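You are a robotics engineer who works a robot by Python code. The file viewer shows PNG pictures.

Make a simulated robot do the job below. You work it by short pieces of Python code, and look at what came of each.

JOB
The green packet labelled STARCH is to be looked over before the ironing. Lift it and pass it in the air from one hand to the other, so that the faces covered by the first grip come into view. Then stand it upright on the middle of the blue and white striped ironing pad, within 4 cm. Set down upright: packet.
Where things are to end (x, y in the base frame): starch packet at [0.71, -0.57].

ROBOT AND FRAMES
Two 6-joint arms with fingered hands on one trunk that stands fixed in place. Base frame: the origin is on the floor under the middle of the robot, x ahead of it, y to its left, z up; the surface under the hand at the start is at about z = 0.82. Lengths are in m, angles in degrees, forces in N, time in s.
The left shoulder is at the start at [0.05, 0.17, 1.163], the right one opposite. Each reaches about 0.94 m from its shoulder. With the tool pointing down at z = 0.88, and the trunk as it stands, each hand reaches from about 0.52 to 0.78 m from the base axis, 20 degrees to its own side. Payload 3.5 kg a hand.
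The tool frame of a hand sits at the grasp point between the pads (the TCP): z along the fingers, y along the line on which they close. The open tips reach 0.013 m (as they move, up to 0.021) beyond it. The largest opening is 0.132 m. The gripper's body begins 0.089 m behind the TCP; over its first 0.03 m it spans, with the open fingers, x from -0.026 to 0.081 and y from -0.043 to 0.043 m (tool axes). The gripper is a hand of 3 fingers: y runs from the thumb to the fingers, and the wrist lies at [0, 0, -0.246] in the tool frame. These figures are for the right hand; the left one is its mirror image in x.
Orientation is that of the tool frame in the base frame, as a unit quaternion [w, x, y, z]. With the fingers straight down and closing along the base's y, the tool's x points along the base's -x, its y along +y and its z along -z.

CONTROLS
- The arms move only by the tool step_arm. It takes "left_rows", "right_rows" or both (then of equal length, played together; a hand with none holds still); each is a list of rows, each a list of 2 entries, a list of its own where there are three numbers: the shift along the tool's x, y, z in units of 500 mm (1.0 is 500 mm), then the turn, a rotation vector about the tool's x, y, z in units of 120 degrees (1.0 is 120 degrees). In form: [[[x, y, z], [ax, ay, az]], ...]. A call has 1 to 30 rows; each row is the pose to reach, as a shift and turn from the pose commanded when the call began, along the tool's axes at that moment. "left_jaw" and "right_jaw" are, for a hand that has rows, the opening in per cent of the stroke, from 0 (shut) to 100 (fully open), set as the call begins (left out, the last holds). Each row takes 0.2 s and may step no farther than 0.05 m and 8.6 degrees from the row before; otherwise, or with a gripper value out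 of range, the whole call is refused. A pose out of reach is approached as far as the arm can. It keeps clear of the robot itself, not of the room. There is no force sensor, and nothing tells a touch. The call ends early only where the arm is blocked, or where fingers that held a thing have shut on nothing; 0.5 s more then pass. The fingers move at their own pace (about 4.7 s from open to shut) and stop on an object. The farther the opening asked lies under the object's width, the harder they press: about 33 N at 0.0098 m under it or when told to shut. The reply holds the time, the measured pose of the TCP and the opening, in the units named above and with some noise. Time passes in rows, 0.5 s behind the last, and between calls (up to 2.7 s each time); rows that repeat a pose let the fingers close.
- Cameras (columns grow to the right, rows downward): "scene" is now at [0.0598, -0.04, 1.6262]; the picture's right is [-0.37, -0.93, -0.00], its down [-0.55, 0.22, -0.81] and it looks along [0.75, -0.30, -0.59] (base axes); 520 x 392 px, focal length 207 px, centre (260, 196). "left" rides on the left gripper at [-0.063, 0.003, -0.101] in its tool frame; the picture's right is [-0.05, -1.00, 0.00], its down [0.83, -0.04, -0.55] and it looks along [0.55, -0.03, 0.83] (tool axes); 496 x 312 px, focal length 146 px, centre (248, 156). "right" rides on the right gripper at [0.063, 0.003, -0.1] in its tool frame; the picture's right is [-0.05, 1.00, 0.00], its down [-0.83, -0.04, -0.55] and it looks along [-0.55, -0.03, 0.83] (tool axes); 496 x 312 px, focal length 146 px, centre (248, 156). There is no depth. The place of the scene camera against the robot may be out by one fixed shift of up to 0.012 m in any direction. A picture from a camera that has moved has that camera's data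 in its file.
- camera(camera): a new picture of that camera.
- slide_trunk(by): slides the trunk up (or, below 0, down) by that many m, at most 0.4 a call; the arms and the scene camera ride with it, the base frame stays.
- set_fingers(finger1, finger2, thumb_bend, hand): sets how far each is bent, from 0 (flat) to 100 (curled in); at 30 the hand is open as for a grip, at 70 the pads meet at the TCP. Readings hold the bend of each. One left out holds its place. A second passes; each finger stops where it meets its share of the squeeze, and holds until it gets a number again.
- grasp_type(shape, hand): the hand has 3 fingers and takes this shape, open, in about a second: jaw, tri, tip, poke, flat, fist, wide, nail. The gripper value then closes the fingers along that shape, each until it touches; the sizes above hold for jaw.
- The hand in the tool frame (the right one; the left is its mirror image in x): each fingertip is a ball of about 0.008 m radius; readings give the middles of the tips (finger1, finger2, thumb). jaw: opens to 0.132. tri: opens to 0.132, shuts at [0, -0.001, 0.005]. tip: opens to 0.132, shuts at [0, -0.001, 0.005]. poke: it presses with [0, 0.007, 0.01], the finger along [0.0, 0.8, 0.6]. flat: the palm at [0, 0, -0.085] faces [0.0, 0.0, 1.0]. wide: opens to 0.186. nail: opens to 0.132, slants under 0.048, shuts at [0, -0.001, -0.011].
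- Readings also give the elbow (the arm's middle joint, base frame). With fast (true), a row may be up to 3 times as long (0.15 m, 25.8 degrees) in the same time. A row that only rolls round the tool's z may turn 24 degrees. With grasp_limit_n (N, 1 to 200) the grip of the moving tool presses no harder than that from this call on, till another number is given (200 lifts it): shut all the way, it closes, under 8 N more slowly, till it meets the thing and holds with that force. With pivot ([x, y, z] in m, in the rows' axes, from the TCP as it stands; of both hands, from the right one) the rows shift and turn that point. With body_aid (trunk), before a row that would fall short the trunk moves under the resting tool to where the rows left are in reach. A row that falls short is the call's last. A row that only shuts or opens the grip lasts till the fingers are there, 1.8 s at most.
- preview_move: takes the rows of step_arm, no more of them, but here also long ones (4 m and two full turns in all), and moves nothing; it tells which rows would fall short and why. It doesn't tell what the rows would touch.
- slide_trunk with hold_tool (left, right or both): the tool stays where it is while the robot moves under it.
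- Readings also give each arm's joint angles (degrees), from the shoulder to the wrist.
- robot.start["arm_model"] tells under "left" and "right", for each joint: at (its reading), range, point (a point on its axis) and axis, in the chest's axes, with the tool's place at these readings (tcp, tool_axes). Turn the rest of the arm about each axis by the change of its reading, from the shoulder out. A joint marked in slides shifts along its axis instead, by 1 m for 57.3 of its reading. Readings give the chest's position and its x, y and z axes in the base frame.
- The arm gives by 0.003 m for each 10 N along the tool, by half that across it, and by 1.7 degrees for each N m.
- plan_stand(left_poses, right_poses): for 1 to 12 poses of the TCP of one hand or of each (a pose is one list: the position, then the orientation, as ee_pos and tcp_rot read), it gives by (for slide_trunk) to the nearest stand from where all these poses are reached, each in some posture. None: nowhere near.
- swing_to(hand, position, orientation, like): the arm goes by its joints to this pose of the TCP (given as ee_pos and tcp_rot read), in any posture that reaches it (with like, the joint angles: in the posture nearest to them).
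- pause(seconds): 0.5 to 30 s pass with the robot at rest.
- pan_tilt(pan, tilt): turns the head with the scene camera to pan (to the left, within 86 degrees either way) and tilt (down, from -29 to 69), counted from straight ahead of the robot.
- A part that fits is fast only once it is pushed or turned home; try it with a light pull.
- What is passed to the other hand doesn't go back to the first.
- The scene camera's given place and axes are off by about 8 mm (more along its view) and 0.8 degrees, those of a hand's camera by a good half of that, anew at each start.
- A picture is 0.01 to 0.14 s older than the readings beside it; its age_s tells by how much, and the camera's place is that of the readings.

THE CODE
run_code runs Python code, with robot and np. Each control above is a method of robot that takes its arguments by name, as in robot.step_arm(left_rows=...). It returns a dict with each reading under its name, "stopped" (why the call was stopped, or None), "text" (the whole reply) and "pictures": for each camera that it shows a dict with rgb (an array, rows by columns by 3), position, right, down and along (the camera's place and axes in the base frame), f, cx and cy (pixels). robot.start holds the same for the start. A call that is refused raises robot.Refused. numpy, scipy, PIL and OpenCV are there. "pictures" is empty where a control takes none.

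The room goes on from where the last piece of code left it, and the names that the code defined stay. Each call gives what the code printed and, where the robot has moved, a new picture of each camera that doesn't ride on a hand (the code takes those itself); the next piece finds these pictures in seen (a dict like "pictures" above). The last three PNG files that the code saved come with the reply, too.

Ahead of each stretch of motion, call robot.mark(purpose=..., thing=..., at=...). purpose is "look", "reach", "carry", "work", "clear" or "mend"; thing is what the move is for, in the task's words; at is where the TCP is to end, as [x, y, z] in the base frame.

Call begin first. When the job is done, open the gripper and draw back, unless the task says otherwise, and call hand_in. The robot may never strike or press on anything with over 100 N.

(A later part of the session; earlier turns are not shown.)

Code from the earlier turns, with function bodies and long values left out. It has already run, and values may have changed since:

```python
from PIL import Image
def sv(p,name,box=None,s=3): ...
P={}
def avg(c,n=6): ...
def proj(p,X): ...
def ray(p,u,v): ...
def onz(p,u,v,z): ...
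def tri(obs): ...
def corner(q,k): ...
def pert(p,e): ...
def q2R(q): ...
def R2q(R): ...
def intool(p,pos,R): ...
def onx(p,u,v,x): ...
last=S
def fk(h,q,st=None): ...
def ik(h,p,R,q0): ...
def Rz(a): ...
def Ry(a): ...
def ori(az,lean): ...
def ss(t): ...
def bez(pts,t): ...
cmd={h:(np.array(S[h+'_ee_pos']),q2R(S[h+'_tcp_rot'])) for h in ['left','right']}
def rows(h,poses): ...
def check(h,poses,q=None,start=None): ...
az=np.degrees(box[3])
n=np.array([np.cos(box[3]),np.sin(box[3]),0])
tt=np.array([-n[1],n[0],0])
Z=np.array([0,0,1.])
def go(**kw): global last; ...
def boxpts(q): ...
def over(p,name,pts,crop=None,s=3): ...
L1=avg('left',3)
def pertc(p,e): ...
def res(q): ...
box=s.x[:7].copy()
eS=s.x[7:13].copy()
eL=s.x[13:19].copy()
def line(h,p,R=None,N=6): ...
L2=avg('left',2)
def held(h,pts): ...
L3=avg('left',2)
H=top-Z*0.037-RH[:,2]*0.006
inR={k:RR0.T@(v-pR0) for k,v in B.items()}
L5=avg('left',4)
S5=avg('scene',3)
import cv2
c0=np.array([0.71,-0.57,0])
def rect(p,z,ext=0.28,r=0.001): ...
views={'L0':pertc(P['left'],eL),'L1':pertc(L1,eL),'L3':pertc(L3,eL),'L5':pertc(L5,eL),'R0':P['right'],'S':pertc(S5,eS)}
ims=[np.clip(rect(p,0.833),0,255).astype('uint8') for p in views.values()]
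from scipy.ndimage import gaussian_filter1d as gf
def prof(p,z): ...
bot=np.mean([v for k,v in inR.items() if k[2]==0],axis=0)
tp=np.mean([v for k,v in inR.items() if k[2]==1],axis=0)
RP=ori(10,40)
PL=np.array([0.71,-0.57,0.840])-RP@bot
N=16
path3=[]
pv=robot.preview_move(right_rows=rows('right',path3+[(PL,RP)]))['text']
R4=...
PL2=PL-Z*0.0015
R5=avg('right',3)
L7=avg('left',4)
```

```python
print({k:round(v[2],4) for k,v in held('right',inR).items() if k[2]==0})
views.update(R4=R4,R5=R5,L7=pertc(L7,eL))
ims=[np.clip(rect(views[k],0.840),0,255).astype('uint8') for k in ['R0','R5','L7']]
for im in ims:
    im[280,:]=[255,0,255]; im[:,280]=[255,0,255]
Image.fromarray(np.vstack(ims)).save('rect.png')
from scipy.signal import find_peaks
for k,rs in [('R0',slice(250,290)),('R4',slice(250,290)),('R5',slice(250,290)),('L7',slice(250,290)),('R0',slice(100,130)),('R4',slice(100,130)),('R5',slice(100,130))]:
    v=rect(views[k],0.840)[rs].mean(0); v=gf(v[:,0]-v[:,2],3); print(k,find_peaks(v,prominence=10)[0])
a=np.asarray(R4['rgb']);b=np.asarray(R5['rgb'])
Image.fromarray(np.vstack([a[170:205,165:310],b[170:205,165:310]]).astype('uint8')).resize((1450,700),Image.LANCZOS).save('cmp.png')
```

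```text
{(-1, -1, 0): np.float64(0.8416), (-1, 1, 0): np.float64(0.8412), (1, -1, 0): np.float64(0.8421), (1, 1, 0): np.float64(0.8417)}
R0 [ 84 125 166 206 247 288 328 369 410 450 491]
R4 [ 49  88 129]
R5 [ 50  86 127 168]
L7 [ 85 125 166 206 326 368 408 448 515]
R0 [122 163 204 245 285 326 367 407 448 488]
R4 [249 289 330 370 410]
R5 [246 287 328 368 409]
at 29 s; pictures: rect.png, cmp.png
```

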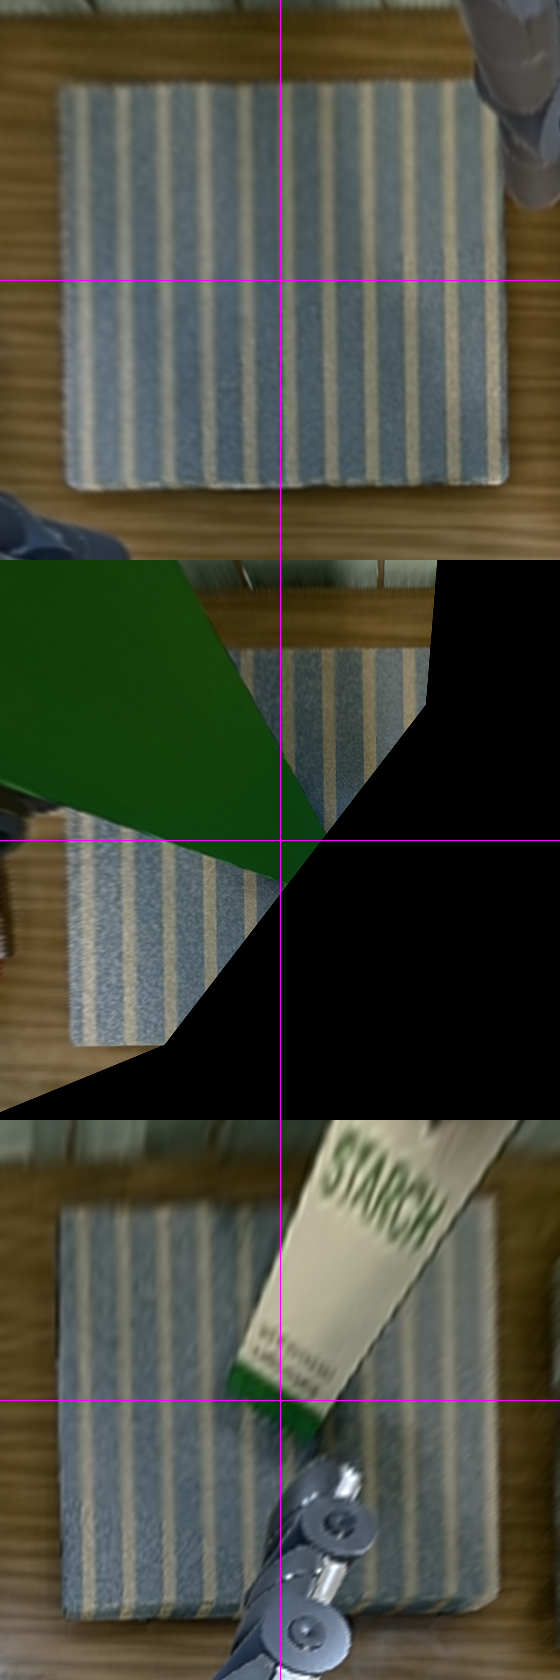

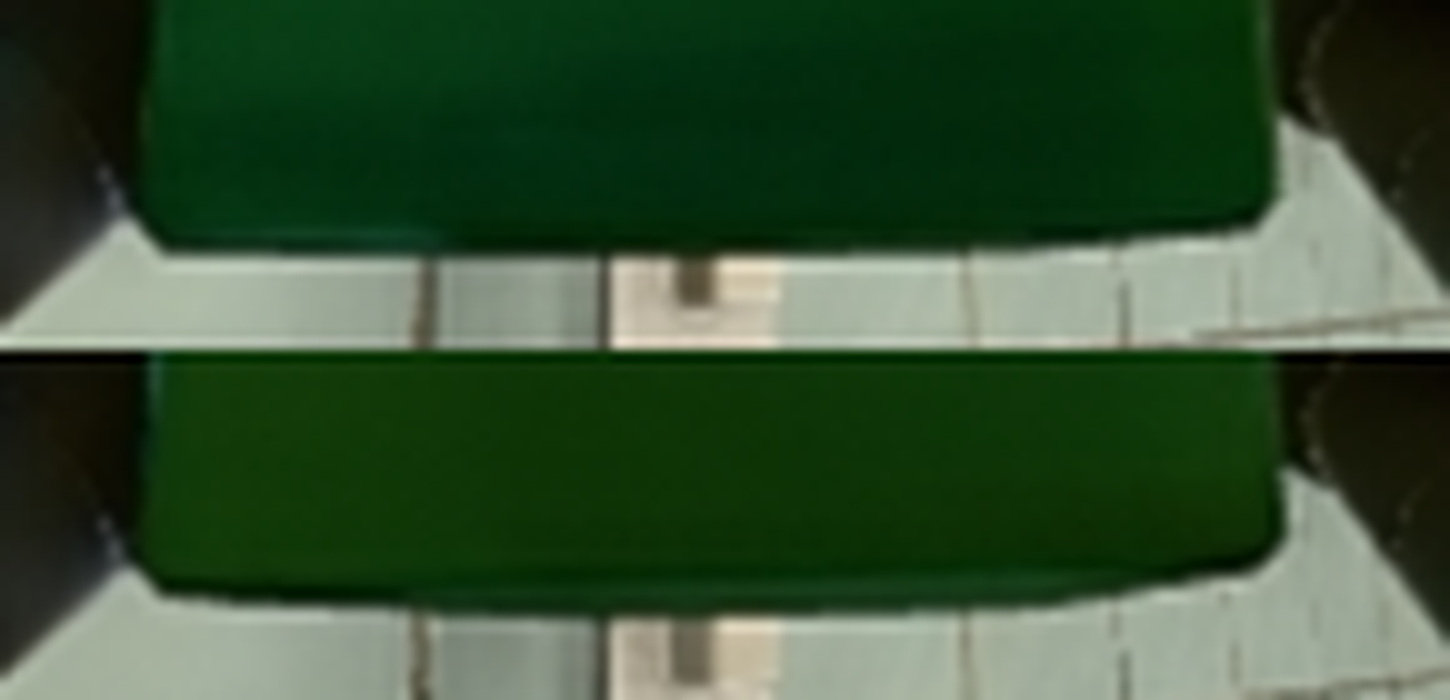

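```python
out=PL2-RP[:,2]*0.17
po=line('right',out,RP,9); check('right',po[-1:])
robot.mark(purpose='clear',thing='starch packet',at=list(map(float,out)))
go(right=[cmd['right']],right_jaw=65)
if last['stopped'] is None and last['right_grip_width']>0.075:
    go(right=po,right_jaw=100)
R6=avg('right',3); sv(R6,'right.png')
L8=avg('left',4); sv(L8,'left.png')
S8=avg('scene',4); sv(S8,'scene.png',(190,165,370,285),7)
```

```text
[ 0.5998 -0.5861  1.0959] [  48.4  101.6    0.    10.6   33.8  -79.9 -147.9] 0.17 0.0
right err [-0.0007  0.0001 -0.0003] [ 0.3383  0.142  -0.2312]
None
time_s: 31.6
left_ee_pos: [0.6327, -0.1426, 1.0269]
left_tcp_rot: [0.605, 0.294, 0.693, -0.257]
left_grip_width: 0.1319
left_shape: jaw
left_bend: [30.0, 30.0, 30.0]
left_fingertips: [[-0.012, 0.0745, 0.0056], [0.0123, 0.0736, 0.0054], [0.0002, -0.0752, 0.0038]]
left_joint angles: [-18.2, 77.0, 0.0, 1.5, 98.1, -27.8, -13.2]
left_elbow: [0.3697, 0.0674, 1.0852]
right_ee_pos: [0.7067, -0.567, 0.9653]
right_tcp_rot: [0.34, -0.079, 0.937, 0.032]
right_grip_width: 0.0829
right_shape: jaw
right_bend: [44.0, 44.0, 46.0]
right_fingertips: [[0.0122, 0.0513, 0.0049], [-0.0123, 0.0505, 0.0056], [-0.0004, -0.0519, 0.0036]]
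right_joint angles: [40.3, 89.4, 0.0, 13.5, 32.9, -65.3, -147.6]
right_elbow: [0.4773, -0.528, 1.1545]
right joints allow a turn about the tool's z of: [320.0, -20.0]
trunk travel left (down, up): [-0.648, 0.062]
chest position: [0.0009, -0.0013, 1.1617]
chest axes: [[1.0, 0.0, -0.0009], [0.0, 1.0, 0.0008], [0.0009, -0.0008, 1.0]]
head pan, tilt: [-21.6, 35.9]
right err [-0.0003  0.0016  0.0021] [ 0.1145  0.2305 -0.306 ]
None
time_s: 33.8
left_ee_pos: [0.6325, -0.1426, 1.027]
left_tcp_rot: [0.605, 0.294, 0.694, -0.257]
left_grip_width: 0.1319
left_shape: jaw
left_bend: [30.0, 30.0, 30.0]
left_fingertips: [[-0.012, 0.0745, 0.0056], [0.0123, 0.0736, 0.0054], [0.0002, -0.0752, 0.0038]]
left_joint angles: [-18.2, 77.0, 0.0, 1.5, 98.1, -27.8, -13.2]
left_elbow: [0.3697, 0.0674, 1.0852]
right_ee_pos: [0.5995, -0.5845, 1.098]
right_tcp_rot: [0.339, -0.079, 0.937, 0.03]
right_grip_width: 0.131
right_shape: jaw
right_bend: [30.0, 30.0, 30.0]
right_fingertips: [[0.0122, 0.0739, 0.0042], [-0.0118, 0.0736, 0.0057], [0.0003, -0.0756, 0.0043]]
right_joint angles: [48.3, 101.9, 0.0, 10.5, 33.6, -80.1, -147.4]
right_elbow: [0.3803, -0.5353, 1.2662]
right joints allow a turn about the tool's z of: [320.0, -20.0]
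trunk travel left (down, up): [-0.648, 0.062]
chest position: [0.0007, -0.0013, 1.1617]
chest axes: [[1.0, 0.0, -0.0007], [0.0, 1.0, 0.0007], [0.0007, -0.0007, 1.0]]
head pan, tilt: [-21.6, 35.9]
at 34 s; pictures: scene, right.png, left.png, scene.png
```

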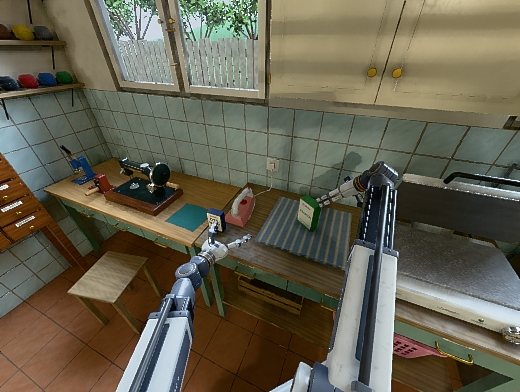

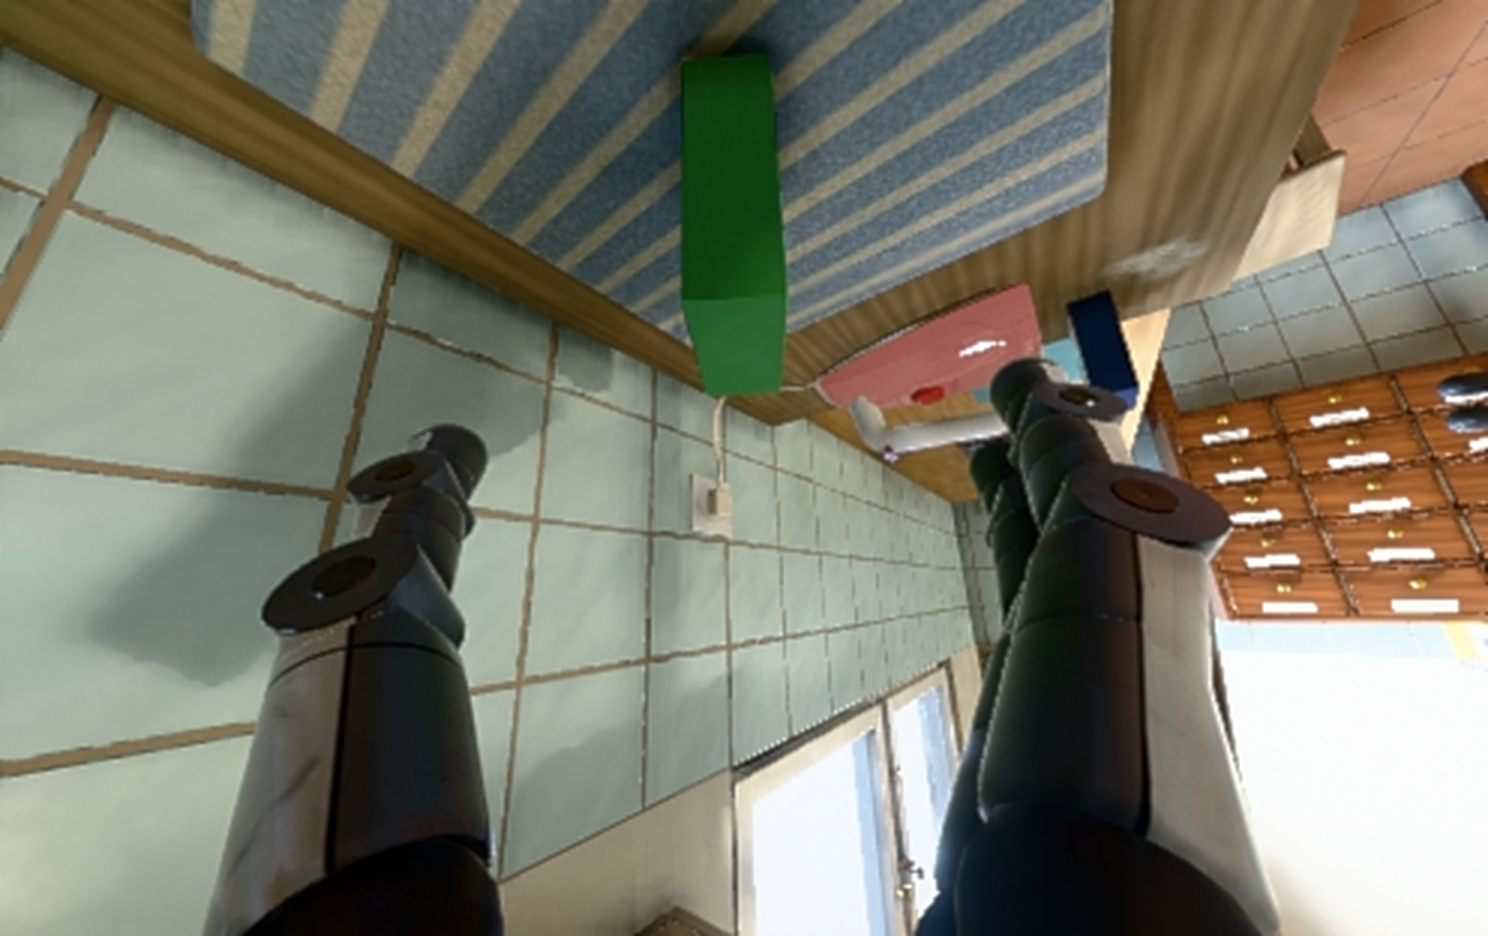

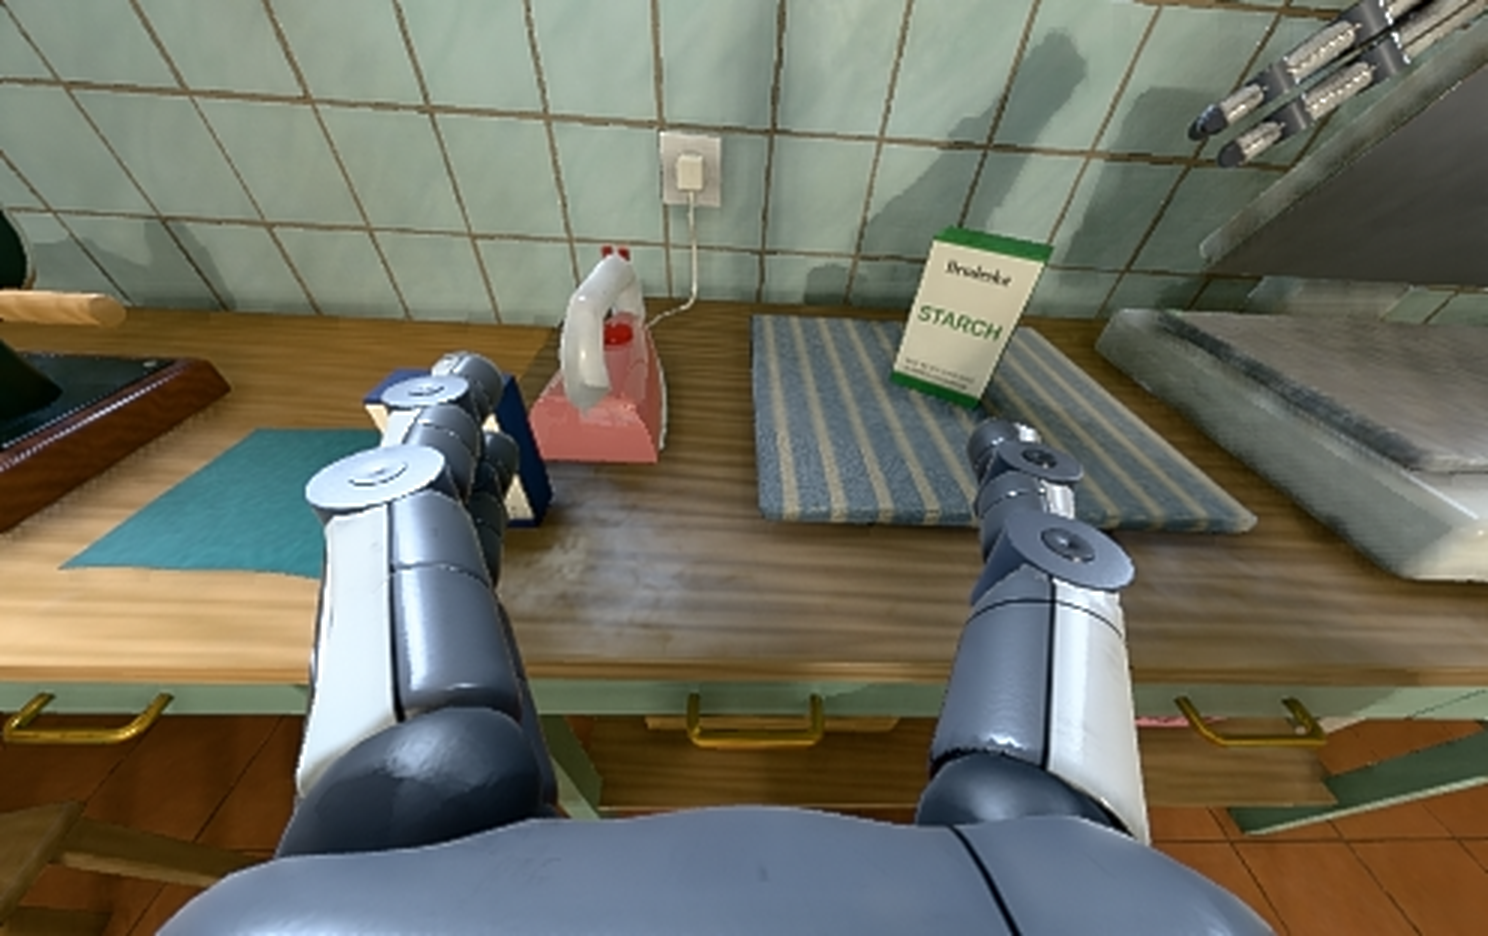

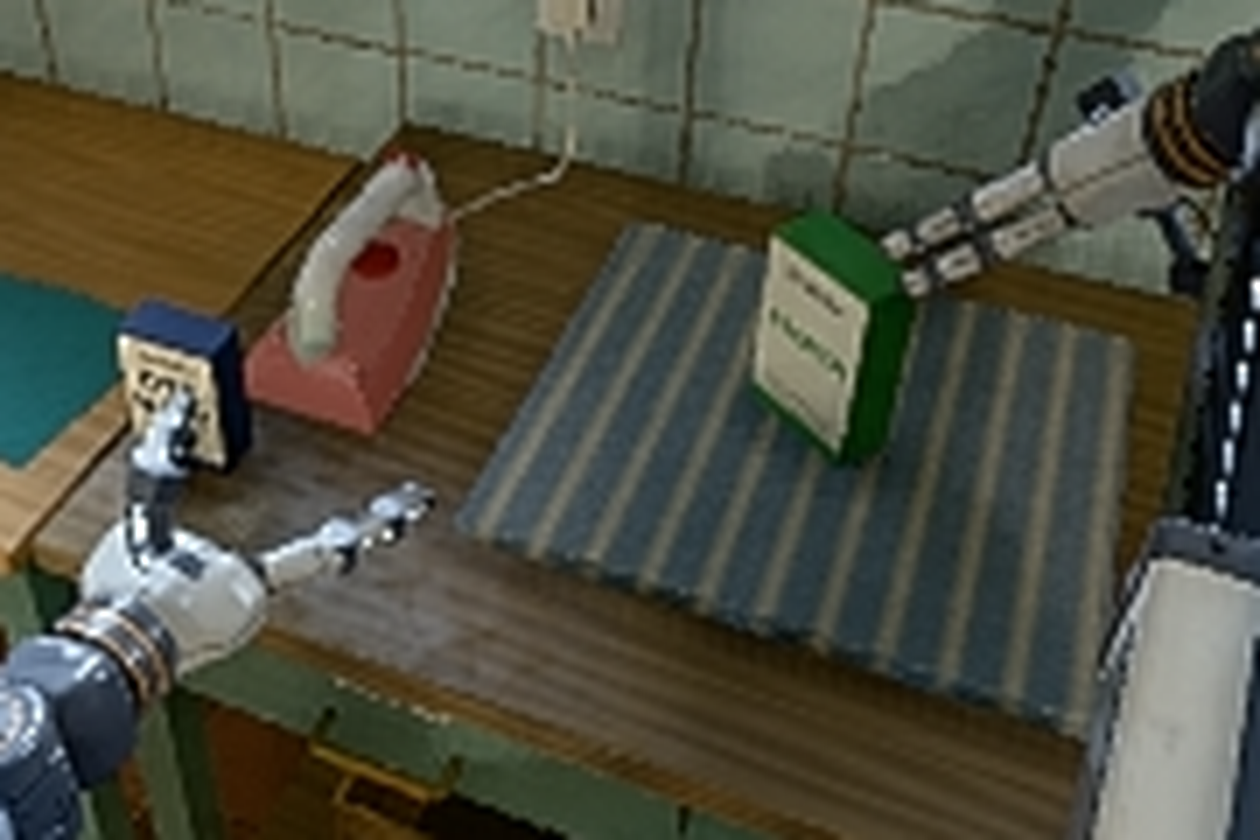

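```python
ps=pertc(S8,eS); f=lambda u,v,z: onz(ps,190+u/7,165+v/7,z)
print('pad',np.mean([f(u,v,.84) for u,v in [(457,520),(630,221),(1133,338),(1100,735)]],axis=0))
print('packet scene',np.mean([f(u,v,.84+box[6]) for u,v in [(771,231),(820,209),(918,281),(868,304)]],axis=0))
print('packet right',np.mean([onz(R6,u/3,v/3,.84+box[6]) for u,v in [(682,301),(787,295),(781,391),(706,395)]],axis=0))
```

```text
pad [ 0.707  -0.5652  0.84  ]
packet scene [ 0.7153 -0.565   0.9987]
packet right [ 0.7088 -0.5712  0.9987]
at 34 s; pictures: none, as the robot has not moved
```

Request:
hand_in()

```text
Handed in.
```

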